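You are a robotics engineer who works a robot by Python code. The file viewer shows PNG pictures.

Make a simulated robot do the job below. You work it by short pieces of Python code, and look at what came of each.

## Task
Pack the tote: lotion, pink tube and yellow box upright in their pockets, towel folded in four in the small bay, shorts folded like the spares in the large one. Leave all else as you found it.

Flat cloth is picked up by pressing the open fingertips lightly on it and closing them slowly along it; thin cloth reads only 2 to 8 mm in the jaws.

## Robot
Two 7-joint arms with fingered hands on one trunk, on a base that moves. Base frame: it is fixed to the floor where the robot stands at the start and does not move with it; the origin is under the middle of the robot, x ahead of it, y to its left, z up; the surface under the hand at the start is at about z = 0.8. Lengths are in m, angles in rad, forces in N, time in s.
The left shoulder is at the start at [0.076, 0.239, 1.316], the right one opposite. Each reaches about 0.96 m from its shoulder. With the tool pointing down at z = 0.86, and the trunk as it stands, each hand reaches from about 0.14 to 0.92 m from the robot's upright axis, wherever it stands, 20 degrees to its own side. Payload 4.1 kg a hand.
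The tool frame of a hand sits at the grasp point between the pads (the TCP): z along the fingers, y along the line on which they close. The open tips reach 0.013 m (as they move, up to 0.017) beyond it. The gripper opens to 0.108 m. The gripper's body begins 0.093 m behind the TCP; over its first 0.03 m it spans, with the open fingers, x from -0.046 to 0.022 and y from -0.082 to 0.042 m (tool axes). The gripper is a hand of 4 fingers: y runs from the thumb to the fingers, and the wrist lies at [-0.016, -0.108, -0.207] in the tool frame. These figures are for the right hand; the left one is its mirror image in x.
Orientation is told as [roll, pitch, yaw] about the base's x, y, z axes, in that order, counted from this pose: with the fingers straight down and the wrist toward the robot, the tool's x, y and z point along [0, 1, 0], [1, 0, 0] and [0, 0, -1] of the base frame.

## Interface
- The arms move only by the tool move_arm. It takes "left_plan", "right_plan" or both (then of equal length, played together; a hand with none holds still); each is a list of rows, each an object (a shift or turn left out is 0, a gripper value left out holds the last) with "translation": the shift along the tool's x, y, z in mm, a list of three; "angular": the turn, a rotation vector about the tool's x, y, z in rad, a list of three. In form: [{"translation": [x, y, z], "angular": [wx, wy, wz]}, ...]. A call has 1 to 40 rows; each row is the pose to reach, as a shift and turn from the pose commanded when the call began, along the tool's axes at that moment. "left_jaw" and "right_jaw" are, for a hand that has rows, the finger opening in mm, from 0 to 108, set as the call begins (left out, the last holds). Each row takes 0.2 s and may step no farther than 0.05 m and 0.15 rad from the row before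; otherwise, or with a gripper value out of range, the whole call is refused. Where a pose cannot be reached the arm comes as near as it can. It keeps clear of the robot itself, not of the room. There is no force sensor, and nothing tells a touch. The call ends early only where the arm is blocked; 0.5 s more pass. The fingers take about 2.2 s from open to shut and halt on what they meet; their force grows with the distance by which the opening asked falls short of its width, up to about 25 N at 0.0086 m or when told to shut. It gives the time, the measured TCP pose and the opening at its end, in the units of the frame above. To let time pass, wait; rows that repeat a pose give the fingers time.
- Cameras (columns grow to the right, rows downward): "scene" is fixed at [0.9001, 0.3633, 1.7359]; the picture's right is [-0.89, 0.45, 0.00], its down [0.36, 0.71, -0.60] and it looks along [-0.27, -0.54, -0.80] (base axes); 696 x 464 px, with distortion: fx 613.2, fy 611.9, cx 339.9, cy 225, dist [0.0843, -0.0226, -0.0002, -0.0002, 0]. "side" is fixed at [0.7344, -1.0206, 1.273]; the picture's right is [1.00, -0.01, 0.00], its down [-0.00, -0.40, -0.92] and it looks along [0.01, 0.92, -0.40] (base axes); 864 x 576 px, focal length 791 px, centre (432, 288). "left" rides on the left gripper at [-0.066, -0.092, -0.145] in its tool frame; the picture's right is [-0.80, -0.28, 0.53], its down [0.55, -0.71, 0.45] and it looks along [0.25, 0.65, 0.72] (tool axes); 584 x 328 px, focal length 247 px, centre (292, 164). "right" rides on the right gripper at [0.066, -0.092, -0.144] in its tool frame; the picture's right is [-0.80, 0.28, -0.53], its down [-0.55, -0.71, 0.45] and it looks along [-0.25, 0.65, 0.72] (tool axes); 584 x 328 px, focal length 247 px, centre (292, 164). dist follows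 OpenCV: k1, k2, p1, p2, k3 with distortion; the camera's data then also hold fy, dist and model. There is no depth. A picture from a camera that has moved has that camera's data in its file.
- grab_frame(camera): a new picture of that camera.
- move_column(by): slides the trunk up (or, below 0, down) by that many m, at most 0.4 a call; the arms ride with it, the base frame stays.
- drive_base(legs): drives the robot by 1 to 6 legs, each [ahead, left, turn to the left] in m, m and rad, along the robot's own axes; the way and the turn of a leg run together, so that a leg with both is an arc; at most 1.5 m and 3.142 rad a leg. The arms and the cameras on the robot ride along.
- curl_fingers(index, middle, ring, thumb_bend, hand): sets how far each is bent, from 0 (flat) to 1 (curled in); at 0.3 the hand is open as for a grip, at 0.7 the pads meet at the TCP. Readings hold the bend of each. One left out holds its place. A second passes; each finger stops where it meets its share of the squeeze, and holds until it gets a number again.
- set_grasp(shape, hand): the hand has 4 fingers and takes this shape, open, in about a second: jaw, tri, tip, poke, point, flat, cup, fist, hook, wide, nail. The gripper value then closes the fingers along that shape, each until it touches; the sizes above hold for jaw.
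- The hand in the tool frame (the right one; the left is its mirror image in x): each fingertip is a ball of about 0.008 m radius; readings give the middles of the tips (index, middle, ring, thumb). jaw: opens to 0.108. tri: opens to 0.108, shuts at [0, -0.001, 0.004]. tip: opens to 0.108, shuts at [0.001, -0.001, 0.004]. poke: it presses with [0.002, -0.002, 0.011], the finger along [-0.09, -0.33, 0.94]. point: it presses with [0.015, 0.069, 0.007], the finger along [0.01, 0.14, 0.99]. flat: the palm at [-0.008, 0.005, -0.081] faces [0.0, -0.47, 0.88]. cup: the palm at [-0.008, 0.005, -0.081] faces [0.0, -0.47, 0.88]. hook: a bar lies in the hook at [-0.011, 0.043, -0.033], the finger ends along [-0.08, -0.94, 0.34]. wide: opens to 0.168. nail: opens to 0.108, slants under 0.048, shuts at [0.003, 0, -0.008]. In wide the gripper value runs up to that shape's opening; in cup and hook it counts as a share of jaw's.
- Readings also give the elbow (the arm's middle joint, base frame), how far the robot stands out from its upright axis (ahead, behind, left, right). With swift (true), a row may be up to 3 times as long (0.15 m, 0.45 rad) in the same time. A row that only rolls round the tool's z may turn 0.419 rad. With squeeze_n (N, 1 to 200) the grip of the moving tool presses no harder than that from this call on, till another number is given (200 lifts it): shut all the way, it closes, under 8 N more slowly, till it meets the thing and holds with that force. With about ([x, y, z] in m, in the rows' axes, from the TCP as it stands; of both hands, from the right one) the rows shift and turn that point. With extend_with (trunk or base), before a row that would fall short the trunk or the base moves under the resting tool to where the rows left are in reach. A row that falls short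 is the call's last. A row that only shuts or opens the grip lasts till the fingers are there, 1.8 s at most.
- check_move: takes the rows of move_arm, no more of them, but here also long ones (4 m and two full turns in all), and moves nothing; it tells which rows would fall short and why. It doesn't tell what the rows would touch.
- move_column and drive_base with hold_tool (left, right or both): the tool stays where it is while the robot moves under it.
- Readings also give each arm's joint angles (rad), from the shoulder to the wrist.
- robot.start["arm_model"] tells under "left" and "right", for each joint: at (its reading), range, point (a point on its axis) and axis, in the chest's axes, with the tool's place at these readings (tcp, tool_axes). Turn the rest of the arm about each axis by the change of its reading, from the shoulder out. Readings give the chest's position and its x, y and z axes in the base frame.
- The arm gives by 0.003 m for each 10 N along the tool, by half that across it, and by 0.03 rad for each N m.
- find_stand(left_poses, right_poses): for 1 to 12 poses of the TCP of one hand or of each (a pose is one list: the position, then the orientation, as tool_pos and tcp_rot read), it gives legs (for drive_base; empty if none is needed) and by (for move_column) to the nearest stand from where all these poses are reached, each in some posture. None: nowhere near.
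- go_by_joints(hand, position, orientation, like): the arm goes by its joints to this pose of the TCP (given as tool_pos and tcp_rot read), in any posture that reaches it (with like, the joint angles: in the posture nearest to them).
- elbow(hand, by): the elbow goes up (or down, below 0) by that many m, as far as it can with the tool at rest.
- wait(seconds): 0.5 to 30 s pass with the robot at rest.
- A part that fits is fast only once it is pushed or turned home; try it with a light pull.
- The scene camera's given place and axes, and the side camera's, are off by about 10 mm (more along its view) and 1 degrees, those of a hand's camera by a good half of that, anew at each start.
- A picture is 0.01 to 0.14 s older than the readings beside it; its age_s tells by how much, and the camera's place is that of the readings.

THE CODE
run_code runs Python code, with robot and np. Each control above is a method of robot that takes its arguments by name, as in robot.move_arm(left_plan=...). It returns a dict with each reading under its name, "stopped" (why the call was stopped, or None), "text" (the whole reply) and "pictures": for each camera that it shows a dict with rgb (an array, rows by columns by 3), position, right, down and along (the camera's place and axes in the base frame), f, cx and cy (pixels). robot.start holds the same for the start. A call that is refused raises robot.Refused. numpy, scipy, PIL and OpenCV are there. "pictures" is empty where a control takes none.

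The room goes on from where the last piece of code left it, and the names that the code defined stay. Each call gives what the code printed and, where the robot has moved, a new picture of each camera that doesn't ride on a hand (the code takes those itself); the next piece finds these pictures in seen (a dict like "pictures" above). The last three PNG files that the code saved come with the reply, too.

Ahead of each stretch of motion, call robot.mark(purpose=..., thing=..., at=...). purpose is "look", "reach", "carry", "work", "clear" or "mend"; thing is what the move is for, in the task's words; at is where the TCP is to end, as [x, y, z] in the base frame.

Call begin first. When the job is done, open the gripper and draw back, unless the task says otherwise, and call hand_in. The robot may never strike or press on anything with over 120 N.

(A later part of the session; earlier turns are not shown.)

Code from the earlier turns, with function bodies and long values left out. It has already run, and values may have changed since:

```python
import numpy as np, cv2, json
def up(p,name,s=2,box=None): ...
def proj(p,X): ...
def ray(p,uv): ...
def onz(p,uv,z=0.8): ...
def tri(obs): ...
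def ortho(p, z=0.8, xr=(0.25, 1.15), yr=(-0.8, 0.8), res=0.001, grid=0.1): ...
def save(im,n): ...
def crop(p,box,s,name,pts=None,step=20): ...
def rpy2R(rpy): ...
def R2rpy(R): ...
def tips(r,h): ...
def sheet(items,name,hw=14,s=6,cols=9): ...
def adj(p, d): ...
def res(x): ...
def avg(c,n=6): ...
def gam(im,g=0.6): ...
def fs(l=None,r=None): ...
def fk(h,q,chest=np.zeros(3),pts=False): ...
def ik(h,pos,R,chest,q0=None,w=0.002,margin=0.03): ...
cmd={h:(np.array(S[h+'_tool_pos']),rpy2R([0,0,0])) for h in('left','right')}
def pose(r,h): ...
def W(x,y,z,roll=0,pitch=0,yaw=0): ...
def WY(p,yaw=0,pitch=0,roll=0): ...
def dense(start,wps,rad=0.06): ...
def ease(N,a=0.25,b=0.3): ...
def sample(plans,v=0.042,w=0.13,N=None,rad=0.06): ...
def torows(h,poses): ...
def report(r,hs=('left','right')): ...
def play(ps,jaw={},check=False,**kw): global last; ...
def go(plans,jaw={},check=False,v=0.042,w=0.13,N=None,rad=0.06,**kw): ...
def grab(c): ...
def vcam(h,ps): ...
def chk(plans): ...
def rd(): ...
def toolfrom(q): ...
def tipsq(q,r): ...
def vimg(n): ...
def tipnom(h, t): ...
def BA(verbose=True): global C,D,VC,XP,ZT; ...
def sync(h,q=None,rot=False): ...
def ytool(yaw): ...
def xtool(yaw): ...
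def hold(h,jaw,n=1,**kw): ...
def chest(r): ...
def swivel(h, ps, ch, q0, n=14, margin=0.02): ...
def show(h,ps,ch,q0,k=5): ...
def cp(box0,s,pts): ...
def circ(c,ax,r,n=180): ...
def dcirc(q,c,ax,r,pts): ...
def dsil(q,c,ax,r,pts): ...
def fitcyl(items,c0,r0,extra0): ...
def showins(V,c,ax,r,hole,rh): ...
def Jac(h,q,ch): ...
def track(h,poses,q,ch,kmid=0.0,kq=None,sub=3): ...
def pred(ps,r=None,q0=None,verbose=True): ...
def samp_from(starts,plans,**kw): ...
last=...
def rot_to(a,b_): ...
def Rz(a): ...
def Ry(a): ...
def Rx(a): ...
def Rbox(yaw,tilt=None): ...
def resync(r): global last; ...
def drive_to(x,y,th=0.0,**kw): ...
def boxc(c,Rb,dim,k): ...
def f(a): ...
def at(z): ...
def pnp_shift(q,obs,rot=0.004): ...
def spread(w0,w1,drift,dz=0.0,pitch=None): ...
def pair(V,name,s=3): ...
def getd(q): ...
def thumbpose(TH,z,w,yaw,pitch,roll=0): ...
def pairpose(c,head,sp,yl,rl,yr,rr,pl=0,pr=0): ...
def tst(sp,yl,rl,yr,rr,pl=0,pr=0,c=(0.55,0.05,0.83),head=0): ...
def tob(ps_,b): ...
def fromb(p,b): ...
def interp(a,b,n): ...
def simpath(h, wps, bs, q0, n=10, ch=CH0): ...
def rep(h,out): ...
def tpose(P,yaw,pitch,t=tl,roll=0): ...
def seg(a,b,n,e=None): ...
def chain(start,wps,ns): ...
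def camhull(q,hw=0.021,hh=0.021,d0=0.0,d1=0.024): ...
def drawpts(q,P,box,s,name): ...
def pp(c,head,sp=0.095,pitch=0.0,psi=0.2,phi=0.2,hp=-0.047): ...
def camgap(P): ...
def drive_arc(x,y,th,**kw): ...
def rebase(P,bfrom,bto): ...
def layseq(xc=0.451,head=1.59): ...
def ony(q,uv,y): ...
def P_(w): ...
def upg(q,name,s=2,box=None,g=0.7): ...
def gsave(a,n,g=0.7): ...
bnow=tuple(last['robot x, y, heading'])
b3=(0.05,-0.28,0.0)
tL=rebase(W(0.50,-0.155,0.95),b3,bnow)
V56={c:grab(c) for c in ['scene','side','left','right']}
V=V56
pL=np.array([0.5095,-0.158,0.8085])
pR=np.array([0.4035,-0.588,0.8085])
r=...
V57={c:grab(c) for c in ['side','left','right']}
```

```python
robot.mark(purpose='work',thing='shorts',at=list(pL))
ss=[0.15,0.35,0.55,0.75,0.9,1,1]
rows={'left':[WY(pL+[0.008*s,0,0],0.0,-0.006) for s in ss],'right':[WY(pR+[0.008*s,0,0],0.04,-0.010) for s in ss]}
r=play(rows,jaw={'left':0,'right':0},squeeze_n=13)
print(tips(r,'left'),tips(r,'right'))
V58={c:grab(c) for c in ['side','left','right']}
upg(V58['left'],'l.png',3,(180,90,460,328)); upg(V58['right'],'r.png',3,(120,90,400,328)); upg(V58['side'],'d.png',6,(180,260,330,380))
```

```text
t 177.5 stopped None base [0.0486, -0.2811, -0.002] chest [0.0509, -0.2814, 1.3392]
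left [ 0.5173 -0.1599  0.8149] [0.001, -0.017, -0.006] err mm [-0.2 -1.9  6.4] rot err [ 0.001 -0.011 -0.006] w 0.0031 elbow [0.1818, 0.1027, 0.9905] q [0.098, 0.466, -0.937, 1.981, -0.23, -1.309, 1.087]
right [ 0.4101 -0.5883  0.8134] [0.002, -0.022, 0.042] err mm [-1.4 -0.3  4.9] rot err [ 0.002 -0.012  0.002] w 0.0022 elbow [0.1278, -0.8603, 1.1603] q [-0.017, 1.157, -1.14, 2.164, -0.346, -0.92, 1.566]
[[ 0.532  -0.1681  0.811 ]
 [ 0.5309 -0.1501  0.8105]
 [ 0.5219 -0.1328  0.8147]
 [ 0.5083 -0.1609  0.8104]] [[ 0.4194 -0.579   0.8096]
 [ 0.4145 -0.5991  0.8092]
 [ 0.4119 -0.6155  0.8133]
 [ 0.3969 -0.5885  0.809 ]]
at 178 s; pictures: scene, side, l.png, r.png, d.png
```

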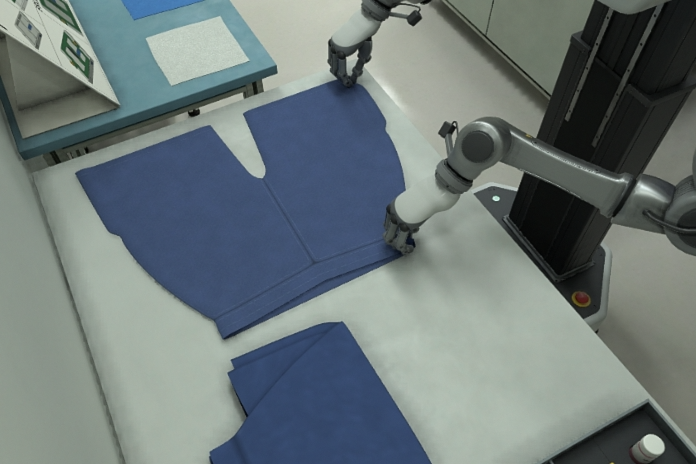

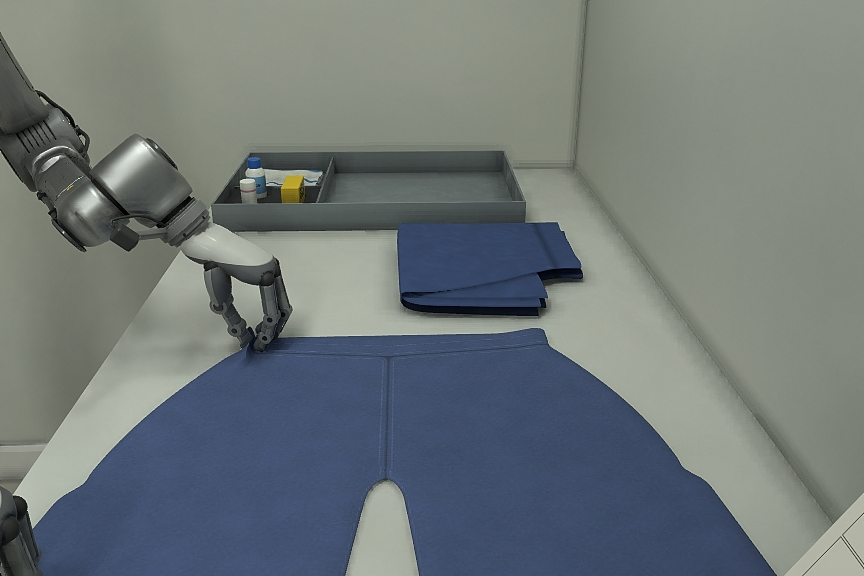

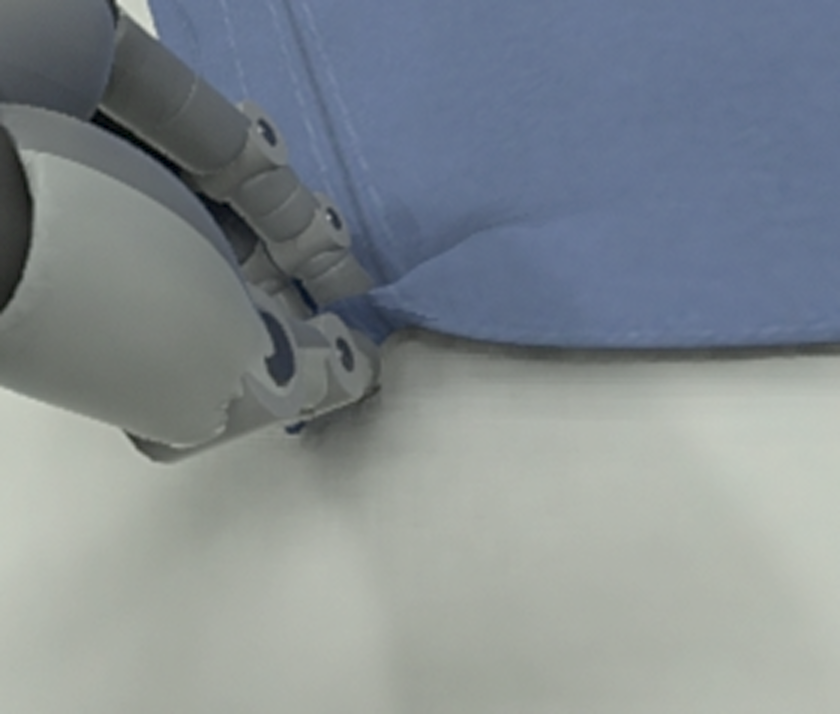

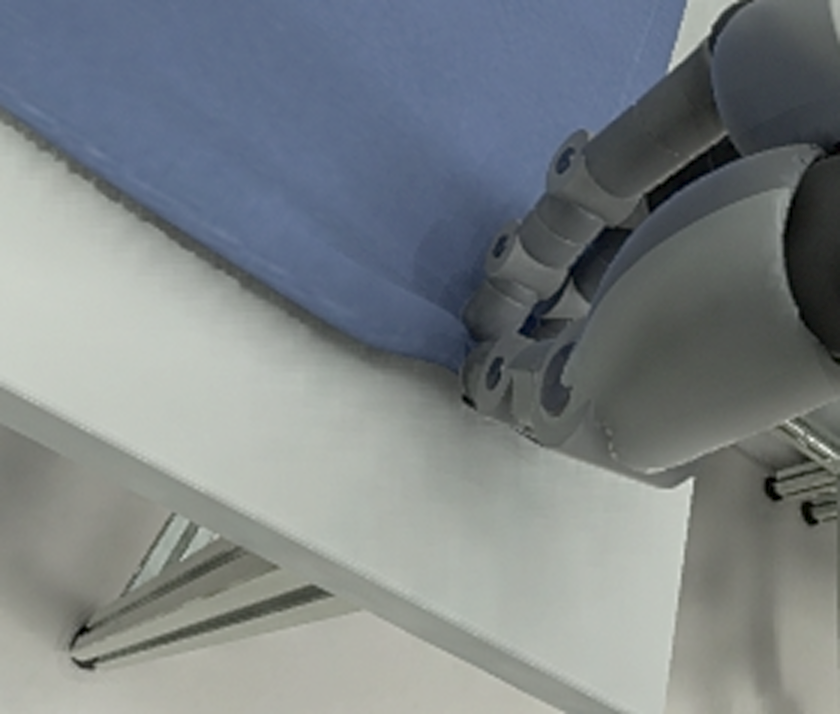

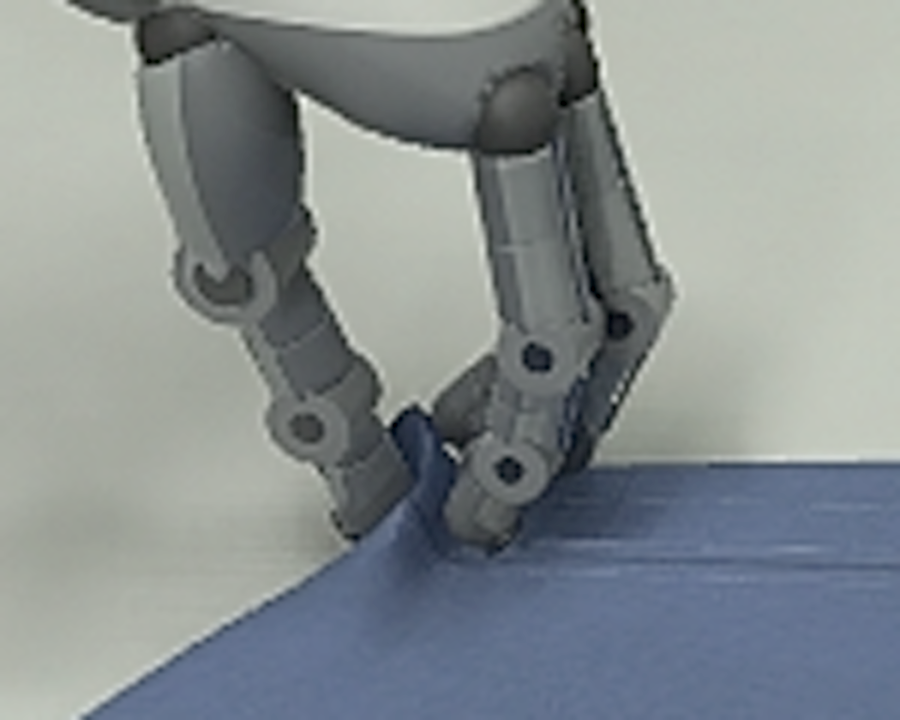

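```python
robot.mark(purpose='work',thing='shorts',at=[0.545,-0.157,0.85])
r=go({'left':[WY([0.520,-0.158,0.825],0.0,-0.01),WY([0.542,-0.157,0.85],0.0,-0.01)],'right':[WY([0.415,-0.588,0.828],0.04,-0.01),WY([0.452,-0.587,0.872],0.04,-0.01)]},v=0.02,rad=0.02,squeeze_n=18)
V59={c:grab(c) for c in ['side','left','right']}
upg(V59['left'],'l.png'); upg(V59['right'],'r.png'); upg(V59['side'],'d.png',6,(200,230,350,380))
```

```text
t 179.7 stopped None base [0.0486, -0.2811, -0.002] chest [0.0534, -0.2827, 1.3403]
left [ 0.5395 -0.1564  0.8509] [0.005, -0.008, -0.002] err mm [-2.5  0.6  0.9] rot err [ 0.005  0.002 -0.002] w 0.0031 elbow [0.2054, 0.1031, 0.9955] q [0.159, 0.463, -0.892, 2.042, -0.152, -1.408, 1.035]
right [ 0.4504 -0.5873  0.8704] [0.003, -0.012, 0.039] err mm [-1.6 -0.3 -1.6] rot err [ 0.003 -0.002 -0.001] w 0.0 elbow [0.1625, -0.8697, 1.1893] q [0.11, 1.234, -1.127, 2.293, -0.155, -1.009, 1.503]
at 180 s; pictures: scene, side, l.png, r.png, d.png
```

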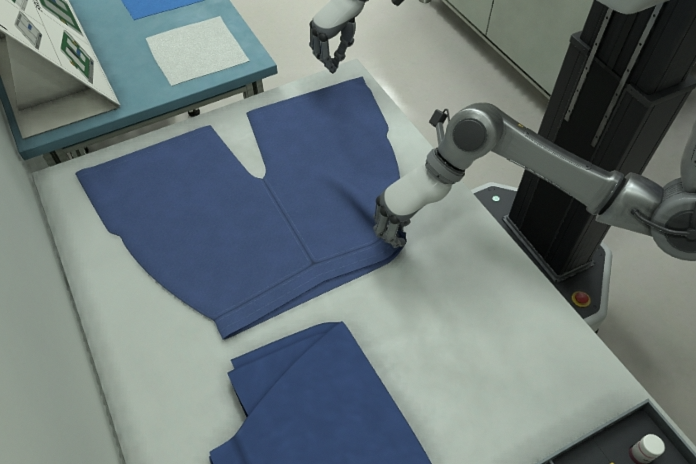

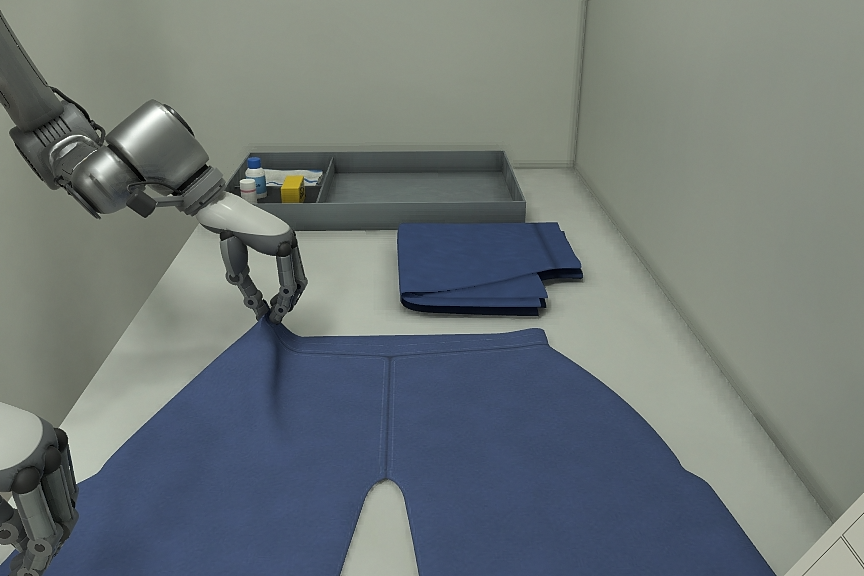

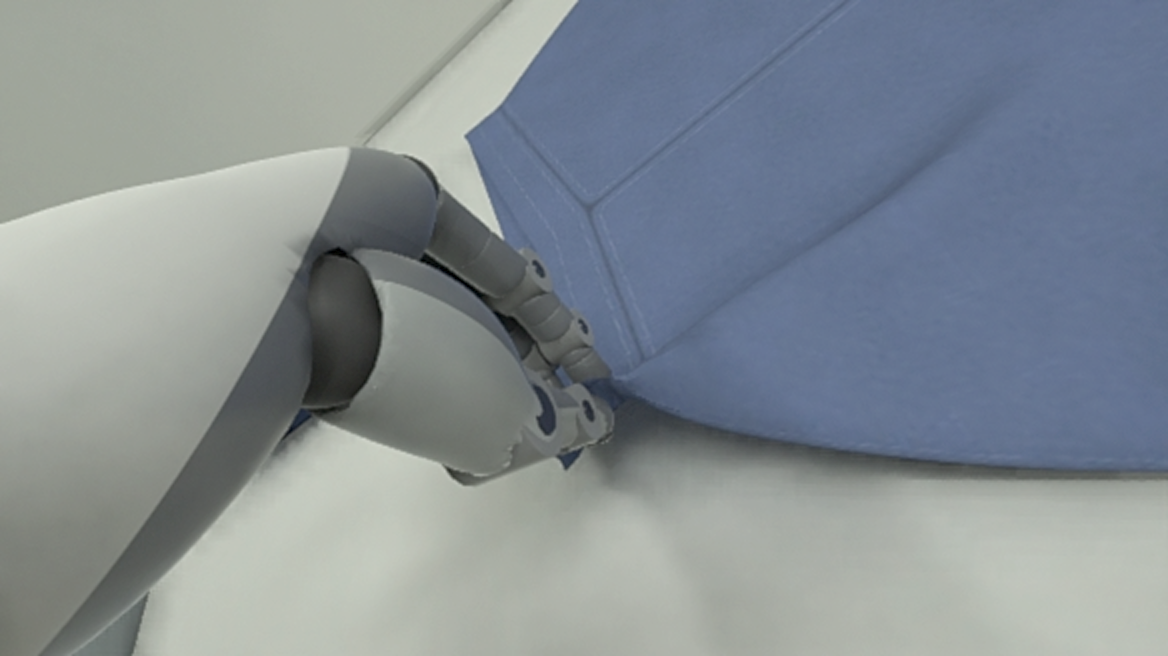

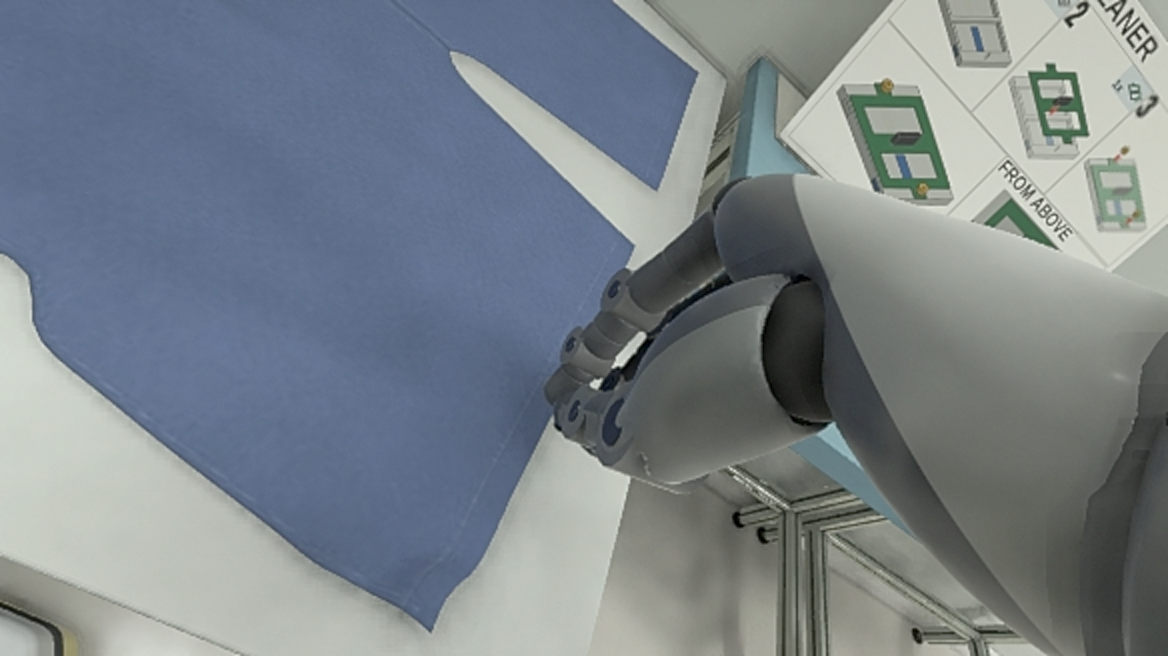

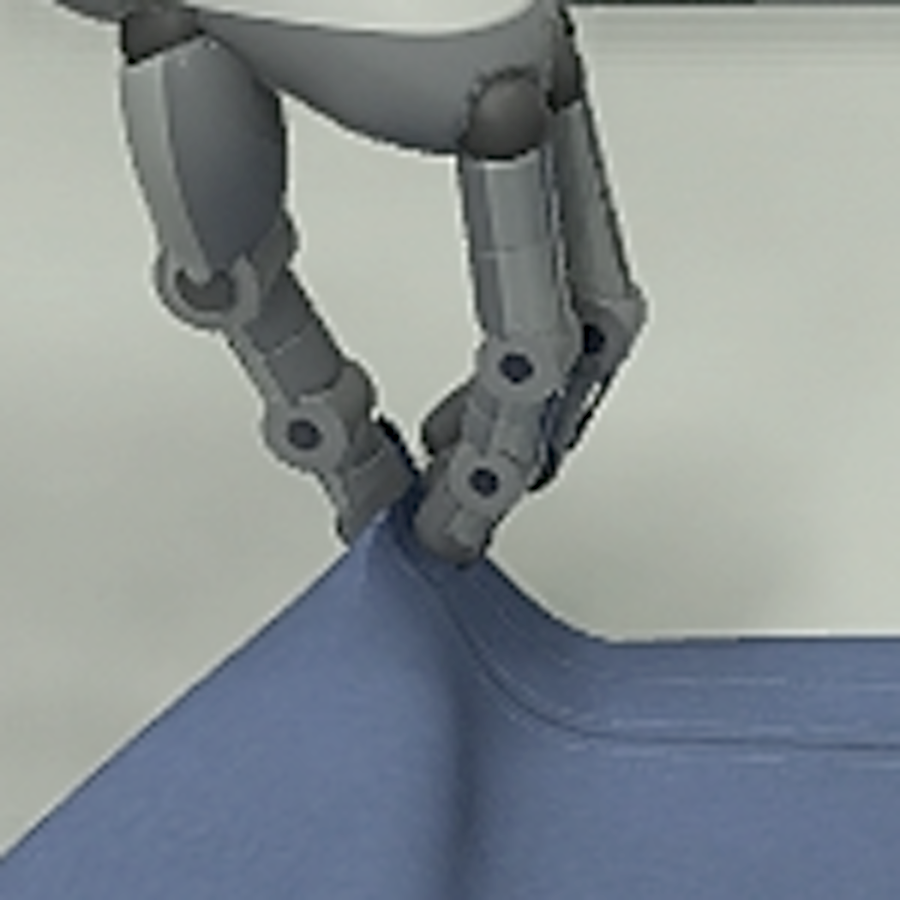

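```python
V=V59
gsave(ortho(V['right'],0.803,(0.34,0.49),(-0.66,-0.51),0.00025,0.02),'b.png')
print(onz(V['right'],(216,316),0.803))
```

```text
[ 0.3842 -0.5896  0.803 ]
at 180 s; pictures: b.png
```

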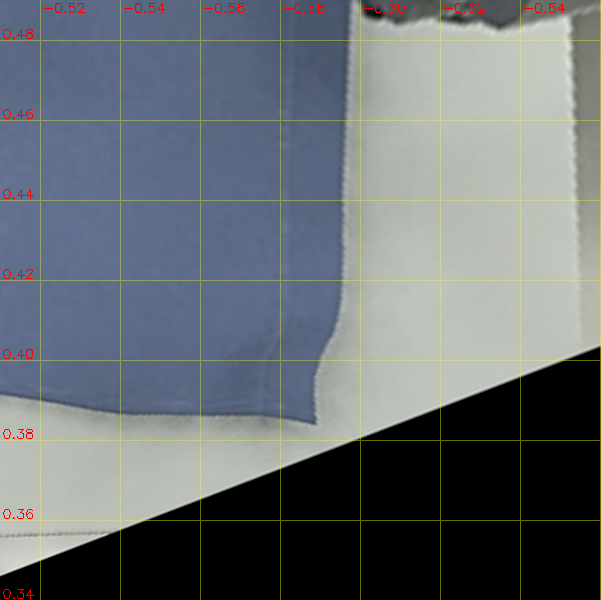

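```python
pR=np.array([0.4055,-0.566,0.808])
robot.mark(purpose='mend',thing='shorts',at=list(pR))
ps={'right':chain(cmd['right'],[WY([0.43,-0.576,0.862],0.02,-0.012),WY(pR+[0,0,0.028],0.0,-0.012),WY(pR+[0,0,0.010],0.0,-0.012),WY(pR,0.0,-0.012)],[2,2,2,1])}
r=play(ps,jaw={'right':46})
print(tips(r,'right'))
q1=grab('right')
ss=[0.1,0.25,0.4,0.55,0.7,0.85,1,1,1]
r=play({'right':[WY(pR+[0.010*s,0,0],0.0,-0.012) for s in ss]},jaw={'right':0},squeeze_n=13)
print(tips(r,'right'))
q2=grab('right')
upg(q1,'a.png',3,(120,90,400,328)); upg(q2,'b.png',3,(120,90,400,328))
```

```text
t 181.7 stopped None base [0.0486, -0.2811, -0.002] chest [0.0536, -0.281, 1.3394]
right [ 0.4052 -0.5646  0.8132] [0.008, -0.023, 0.001] err mm [-0.3  1.4  5.2] rot err [ 0.008 -0.011  0.001] w 0.0456 elbow [0.129, -0.8466, 1.1391] q [-0.016, 1.096, -1.164, 2.187, -0.368, -1.019, 1.574]
[[ 0.4347 -0.5562  0.8105]
 [ 0.4354 -0.5744  0.8097]
 [ 0.4361 -0.5926  0.8135]
 [ 0.3746 -0.5675  0.8097]]
t 184.0 stopped None base [0.0486, -0.2811, -0.002] chest [0.0532, -0.2806, 1.3395]
right [ 0.414  -0.5639  0.8143] [0.006, -0.012, 0.003] err mm [-1.5  2.1  6.3] rot err [0.006 0.    0.003] w 0.0072 elbow [0.1365, -0.8483, 1.1425] q [0.017, 1.101, -1.173, 2.185, -0.33, -1.018, 1.566]
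[[ 0.4287 -0.5553  0.8107]
 [ 0.4274 -0.5726  0.8103]
 [ 0.4151 -0.5916  0.8127]
 [ 0.399  -0.5634  0.8098]]
at 184 s; pictures: scene, side, a.png, b.png
```

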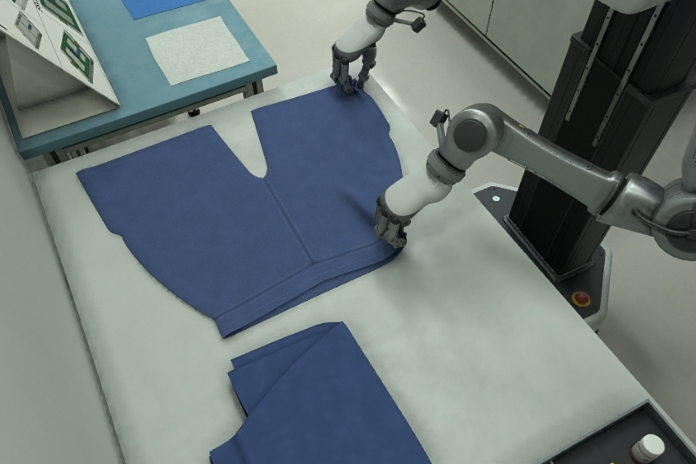

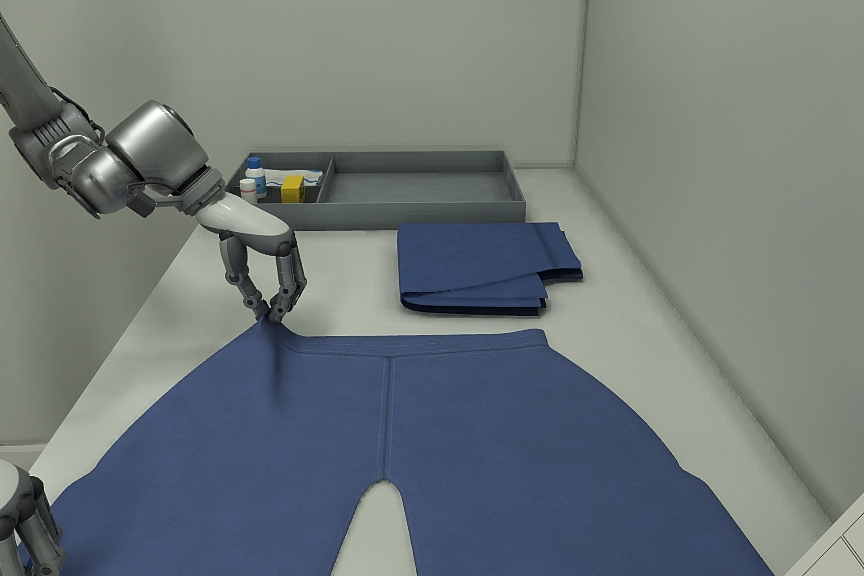

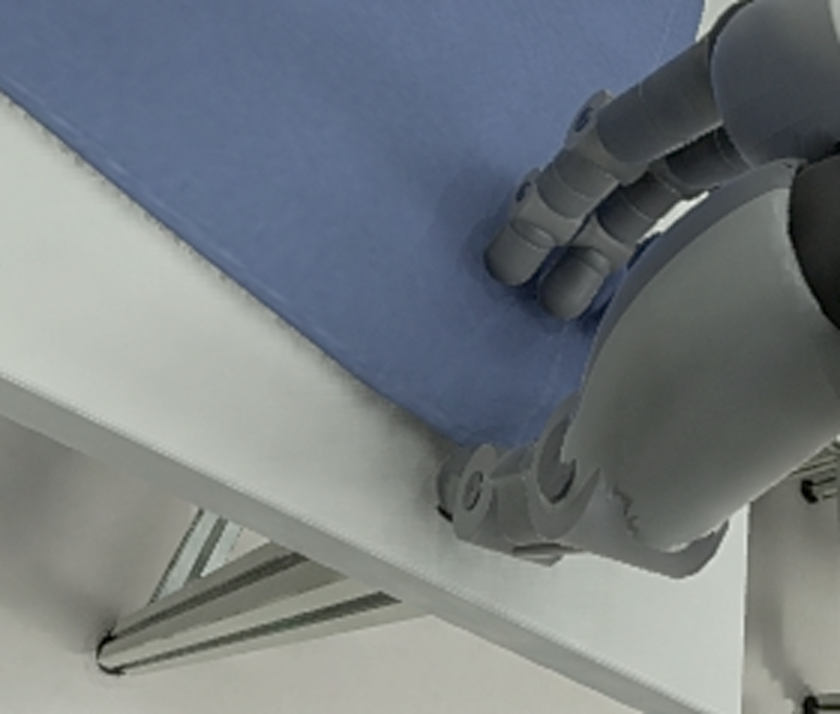

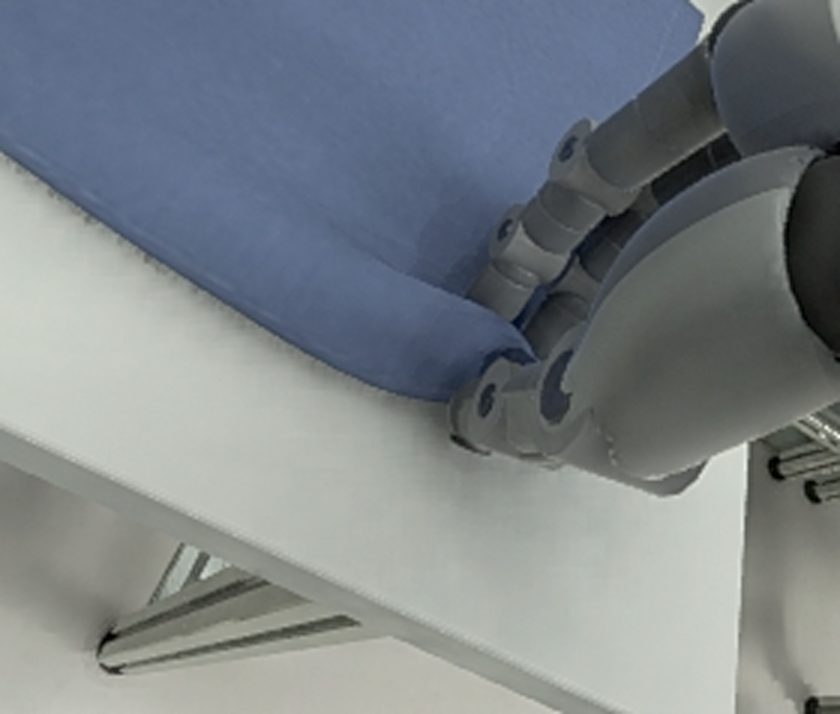

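```python
robot.mark(purpose='work',thing='shorts',at=[0.455,-0.58,0.872])
r=go({'right':[WY([0.419,-0.568,0.828],0.0,-0.01),WY([0.458,-0.58,0.875],0.02,-0.01)]},v=0.02,rad=0.02,squeeze_n=18)
V60={c:grab(c) for c in ['scene','side','left','right']}
upg(V60['left'],'l.png'); upg(V60['right'],'r.png')
gsave(ortho(V60['scene'],0.803,(0.35,1.08),(-0.66,-0.05),0.0008,0.05),'a.png')
```

```text
t 186.2 stopped None base [0.0486, -0.2811, -0.002] chest [0.0547, -0.2819, 1.338]
right [ 0.4575 -0.5809  0.8748] [0.003, -0.014, 0.022] err mm [-0.5 -0.9 -0.2] rot err [ 0.003 -0.004  0.002] w 0.0035 elbow [0.1708, -0.8684, 1.1859] q [0.138, 1.218, -1.136, 2.302, -0.138, -1.045, 1.508]
at 187 s; pictures: scene, side, l.png, r.png, a.png
```

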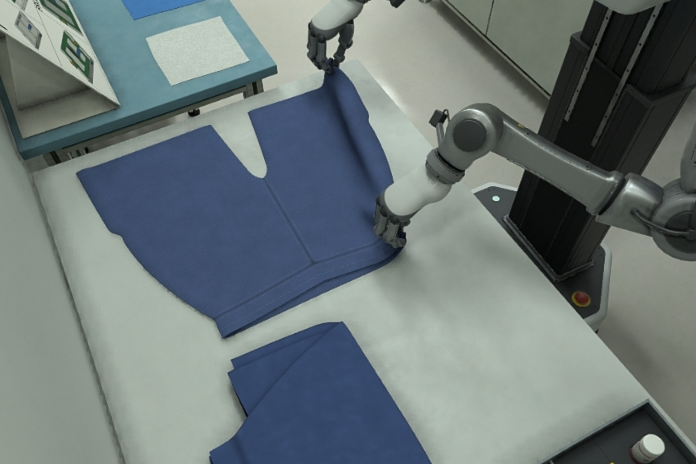

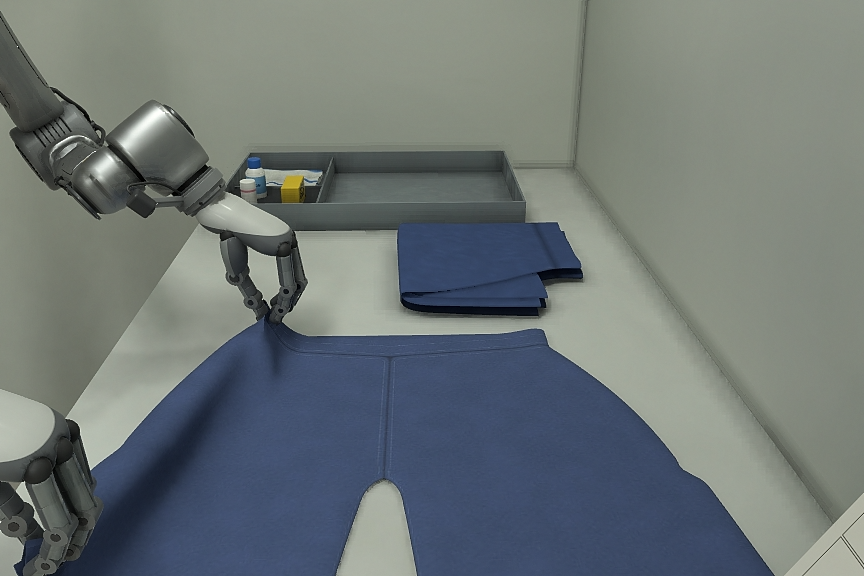

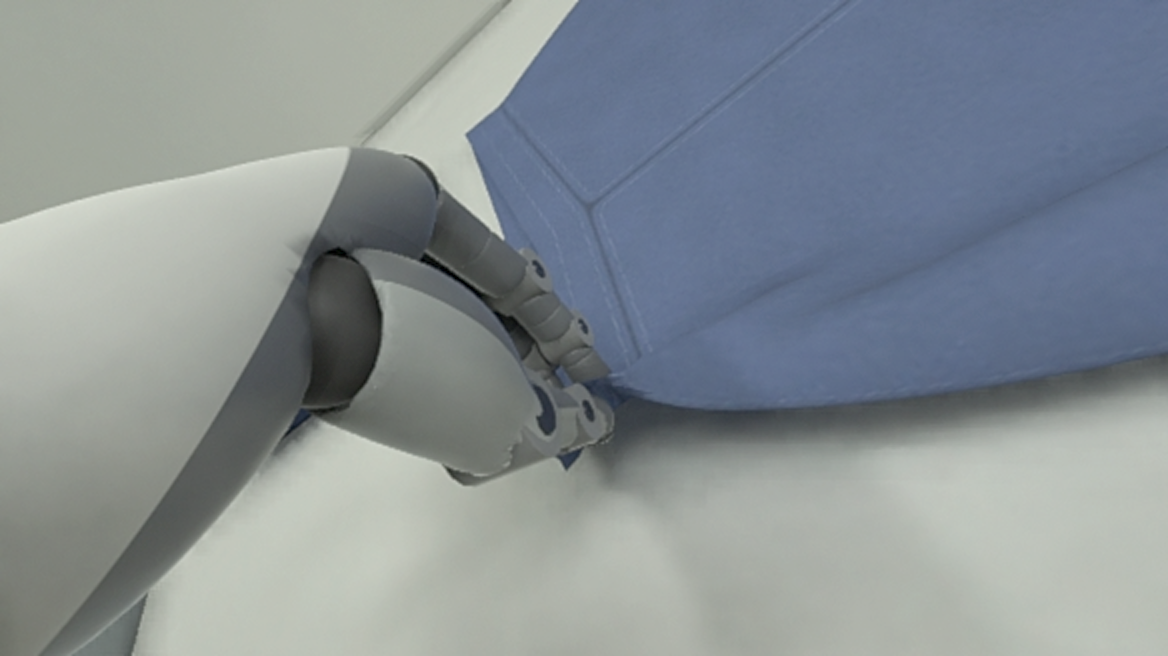

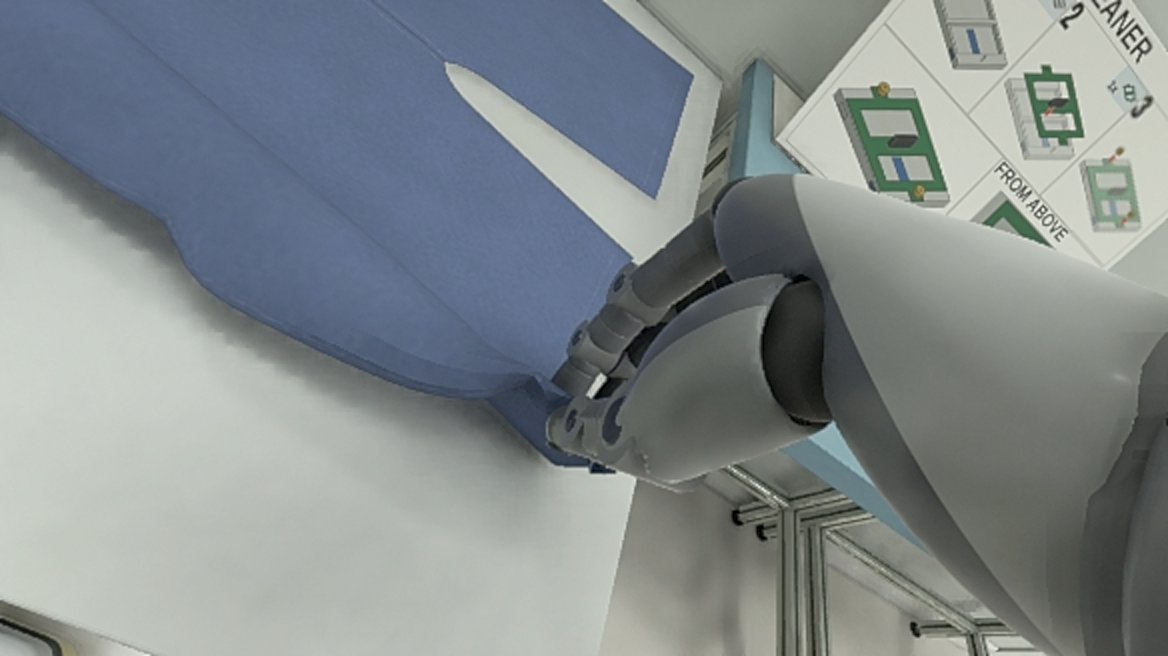

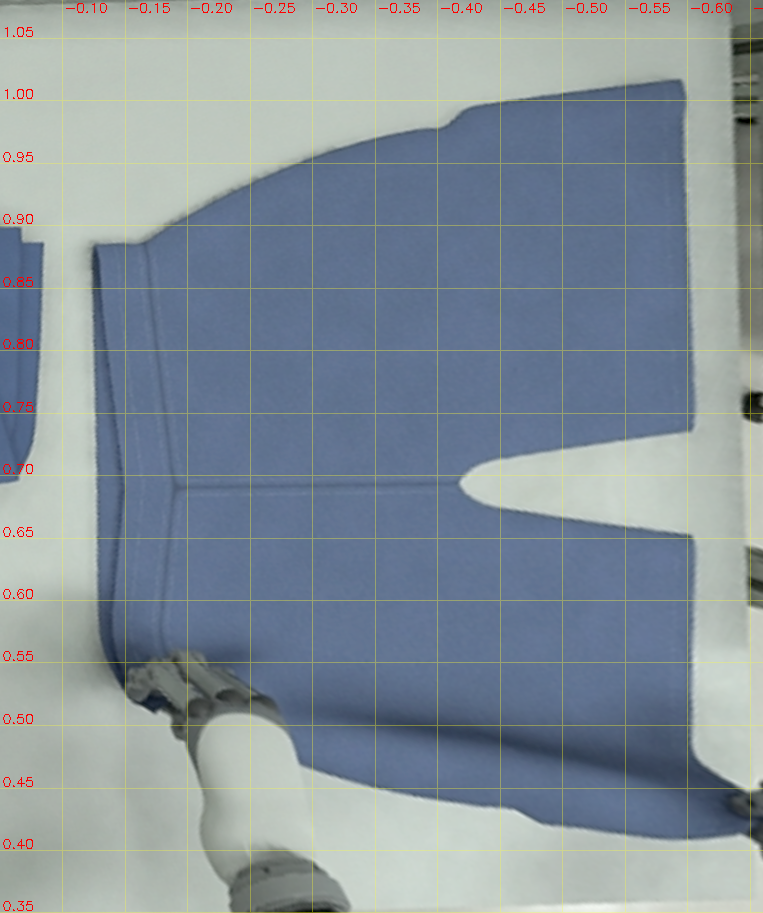

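```python
robot.mark(purpose='work',thing='shorts',at=[0.742,-0.152,0.925])
pl={'left':[WY([0.632,-0.154,0.925],0.01,0.0)],'right':[WY([0.60,-0.578,1.012],0.02,-0.05),WY([0.648,-0.576,1.048],0.02,-0.05)]}
ps=sample(pl,v=0.03,rad=0.03)
chk(ps)
r=play(ps)
V61={c:grab(c) for c in ['scene','side']}
r=drive_arc(0.16,-0.281,last['robot x, y, heading'][2])
V62={c:grab(c) for c in ['scene','side','left','right']}
upg(V61['side'],'a.png',1.5); upg(V62['left'],'l.png'); upg(V62['right'],'r.png')
```

```text
every row is in reach
t 189.6 stopped None base [0.0486, -0.2811, -0.002] chest [0.0563, -0.2823, 1.3396]
left [ 0.6306 -0.1547  0.9259] [0.005, -0.006, 0.008] err mm [-1.4 -0.7  0.9] rot err [ 0.005 -0.006 -0.002] w 0.0031 elbow [0.2978, 0.0948, 1.0239] q [0.393, 0.452, -0.777, 2.0, 0.068, -1.532, 0.972]
right [ 0.6451 -0.5755  1.0471] [0.005, -0.051, 0.024] err mm [-2.9  0.5 -0.9] rot err [ 0.005 -0.001  0.004] w 0.0035 elbow [0.302, -0.8546, 1.264] q [0.698, 1.253, -0.997, 2.243, 0.553, -1.161, 1.272]
t 192.0 stopped None base [0.164, -0.2826, -0.005] chest [0.1683, -0.283, 1.3388]
left [ 0.7425 -0.1558  0.9259] [0.003, -0.002, 0.007] err mm [0. 0. 0.] rot err [0. 0. 0.] w 0.0031 elbow [0.4096, 0.094, 1.0207] q [0.393, 0.45, -0.773, 2.0, 0.075, -1.534, 0.97]
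right [ 0.7584 -0.5764  1.0467] [0.003, -0.052, 0.025] err mm [0. 0. 0.] rot err [0. 0. 0.] w 0.0035 elbow [0.4138, -0.8532, 1.265] q [0.696, 1.253, -0.997, 2.243, 0.552, -1.161, 1.272]
[0.649, 0.289, 0.452, 0.644]
at 193 s; pictures: scene, side, a.png, l.png, r.png
```

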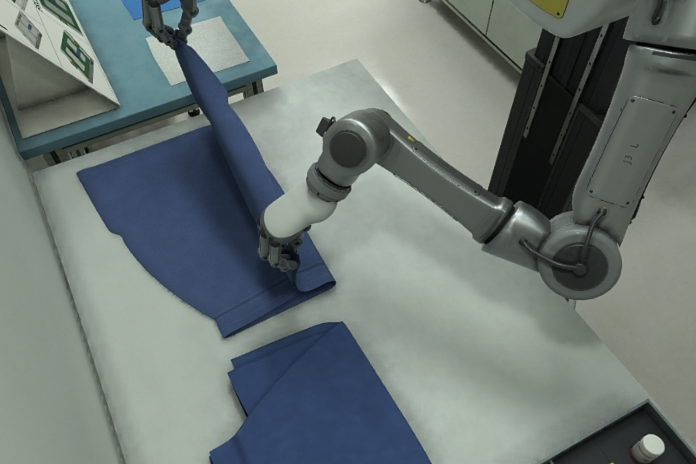

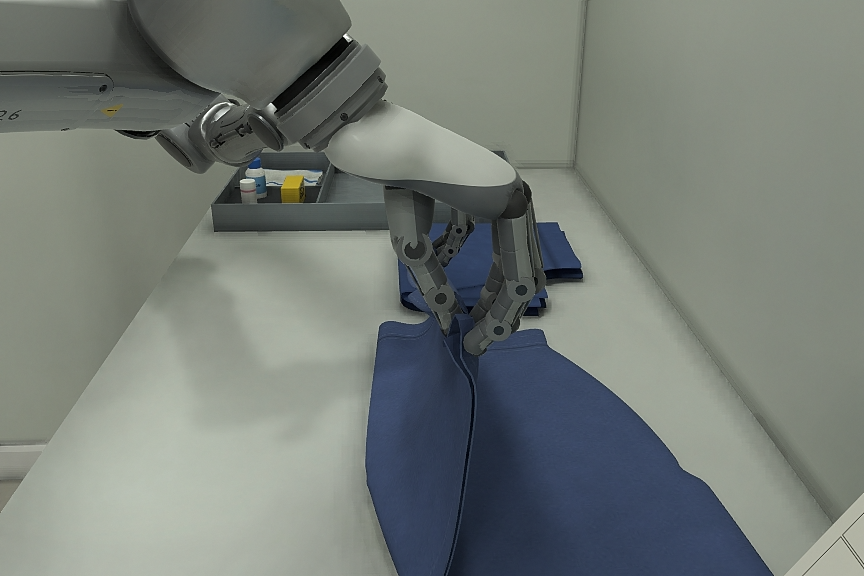

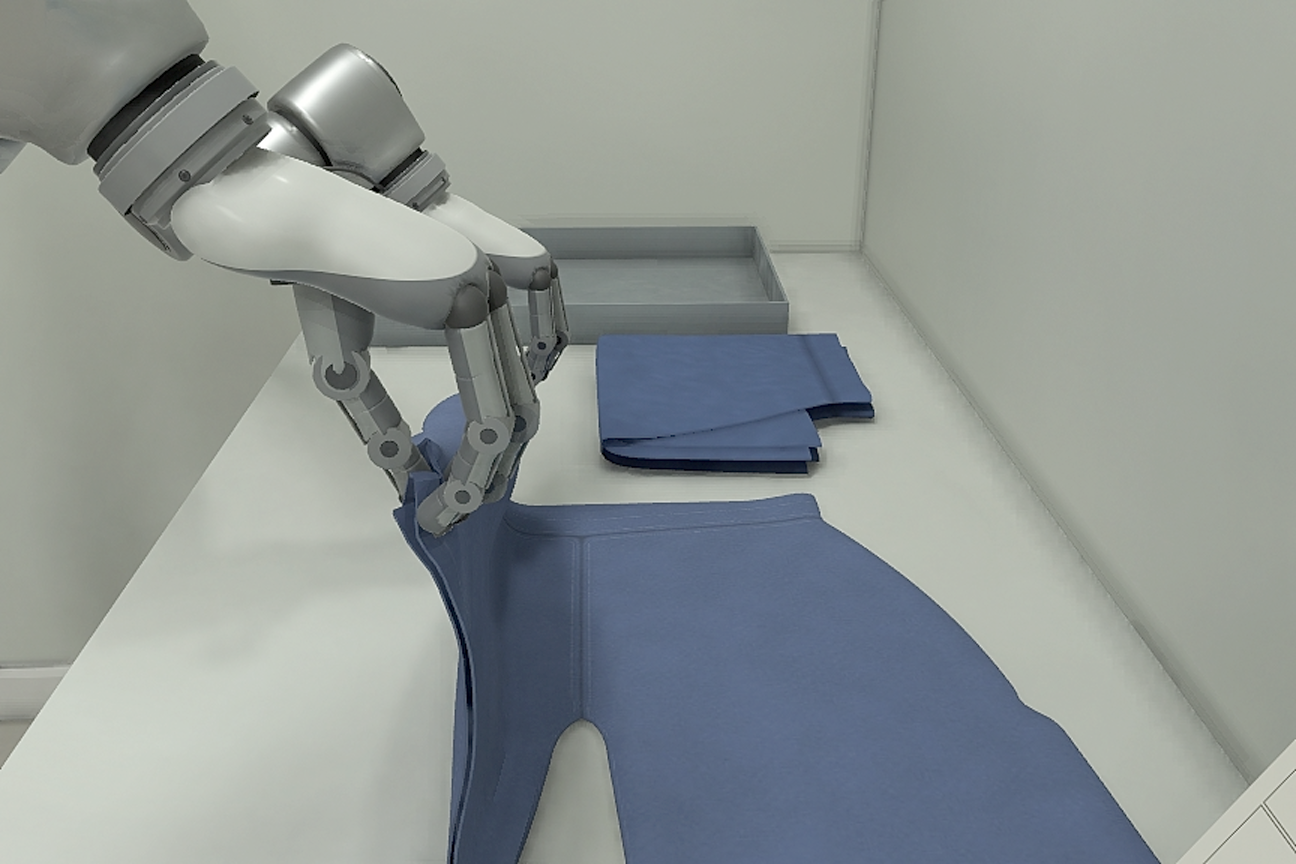

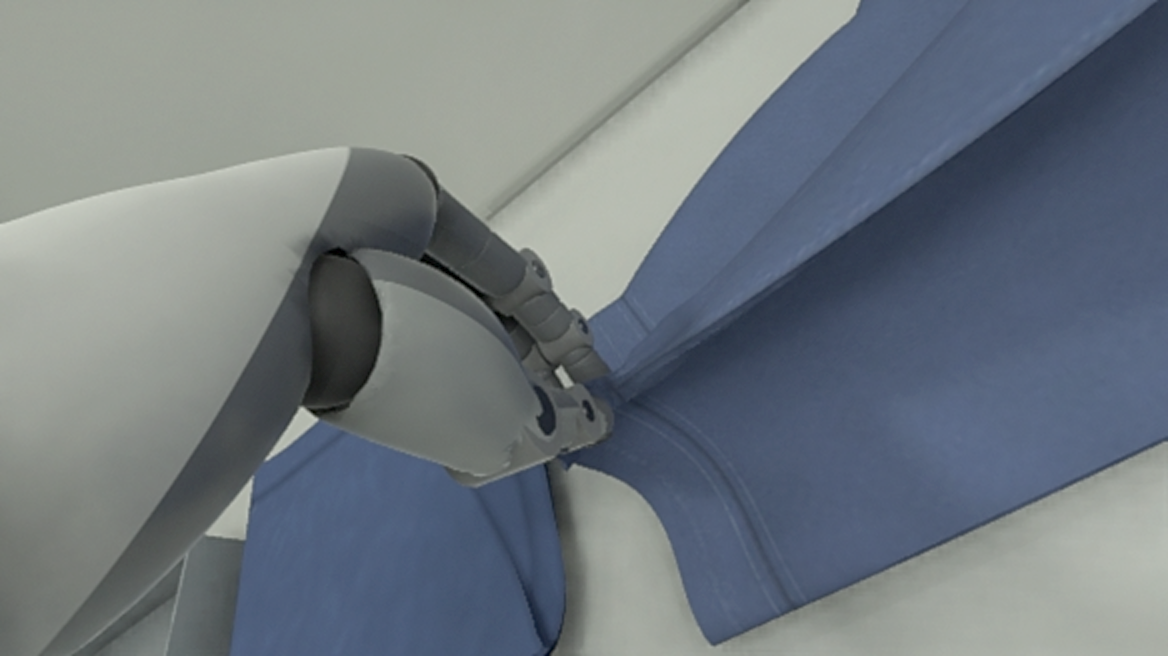

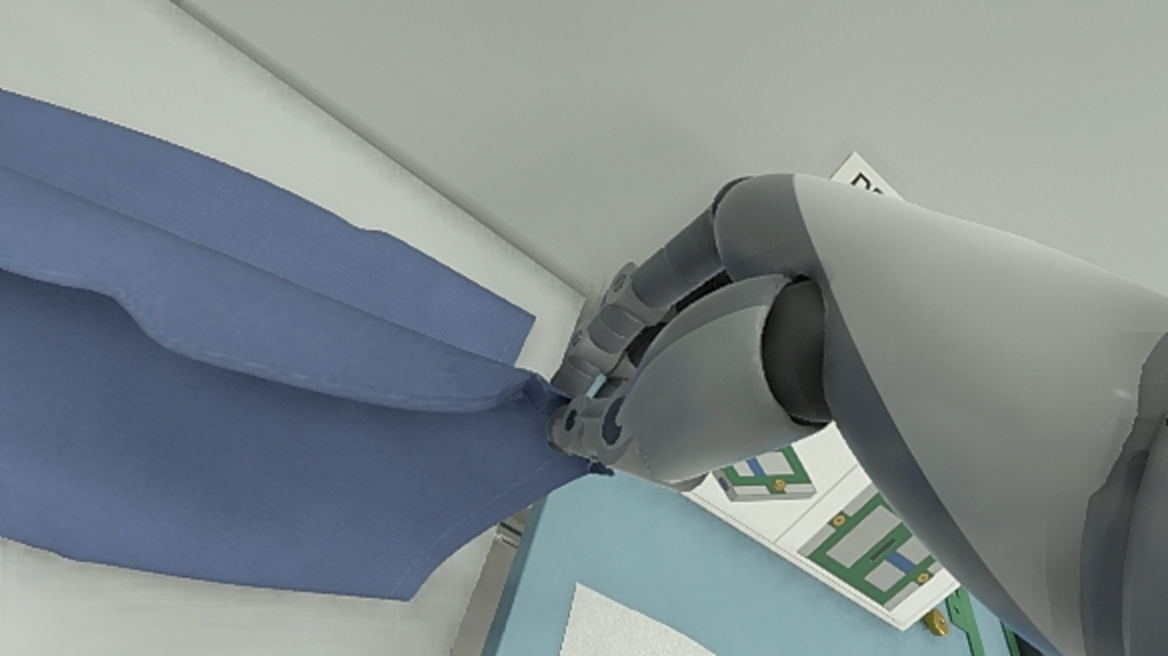

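```python
robot.mark(purpose='work',thing='shorts',at=[0.866,-0.149,0.835])
pl={'left':[WY([0.805,-0.152,0.885],0.02,0.12),WY([0.864,-0.149,0.836],0.02,0.25)],'right':[WY([0.875,-0.574,0.945],0.03,0.0),WY([0.985,-0.571,0.84],0.04,-0.03)]}
ps=sample(pl,v=0.03,rad=0.08)
chk(ps)
r=play(ps)
V63={c:grab(c) for c in ['scene','side','left','right']}
upg(V63['left'],'l.png'); upg(V63['right'],'r.png')
gsave(ortho(V63['scene'],0.808,(0.6,1.08),(-0.66,-0.05),0.0006,0.05),'a.png')
```

```text
every row is in reach
t 196.4 stopped None base [0.1638, -0.2826, -0.005] chest [0.1706, -0.2826, 1.3391]
left [ 0.8648 -0.1489  0.8367] [-0.001, 0.25, 0.017] err mm [0.8 0.1 0.7] rot err [-0.001 -0.    -0.003] w 0.0028 elbow [0.5061, 0.0287, 1.0683] q [0.672, 0.319, -0.726, 1.283, 0.398, -1.299, 0.787]
right [ 0.986  -0.5699  0.8403] [-0.004, -0.028, 0.04] err mm [1.  1.1 0.3] rot err [-0.004  0.002 -0.   ] w 0.0032 elbow [0.5517, -0.6661, 1.1559] q [0.897, 0.59, -1.166, 0.934, 0.707, -0.609, 0.796]
at 196 s; pictures: scene, side, l.png, r.png, a.png
```

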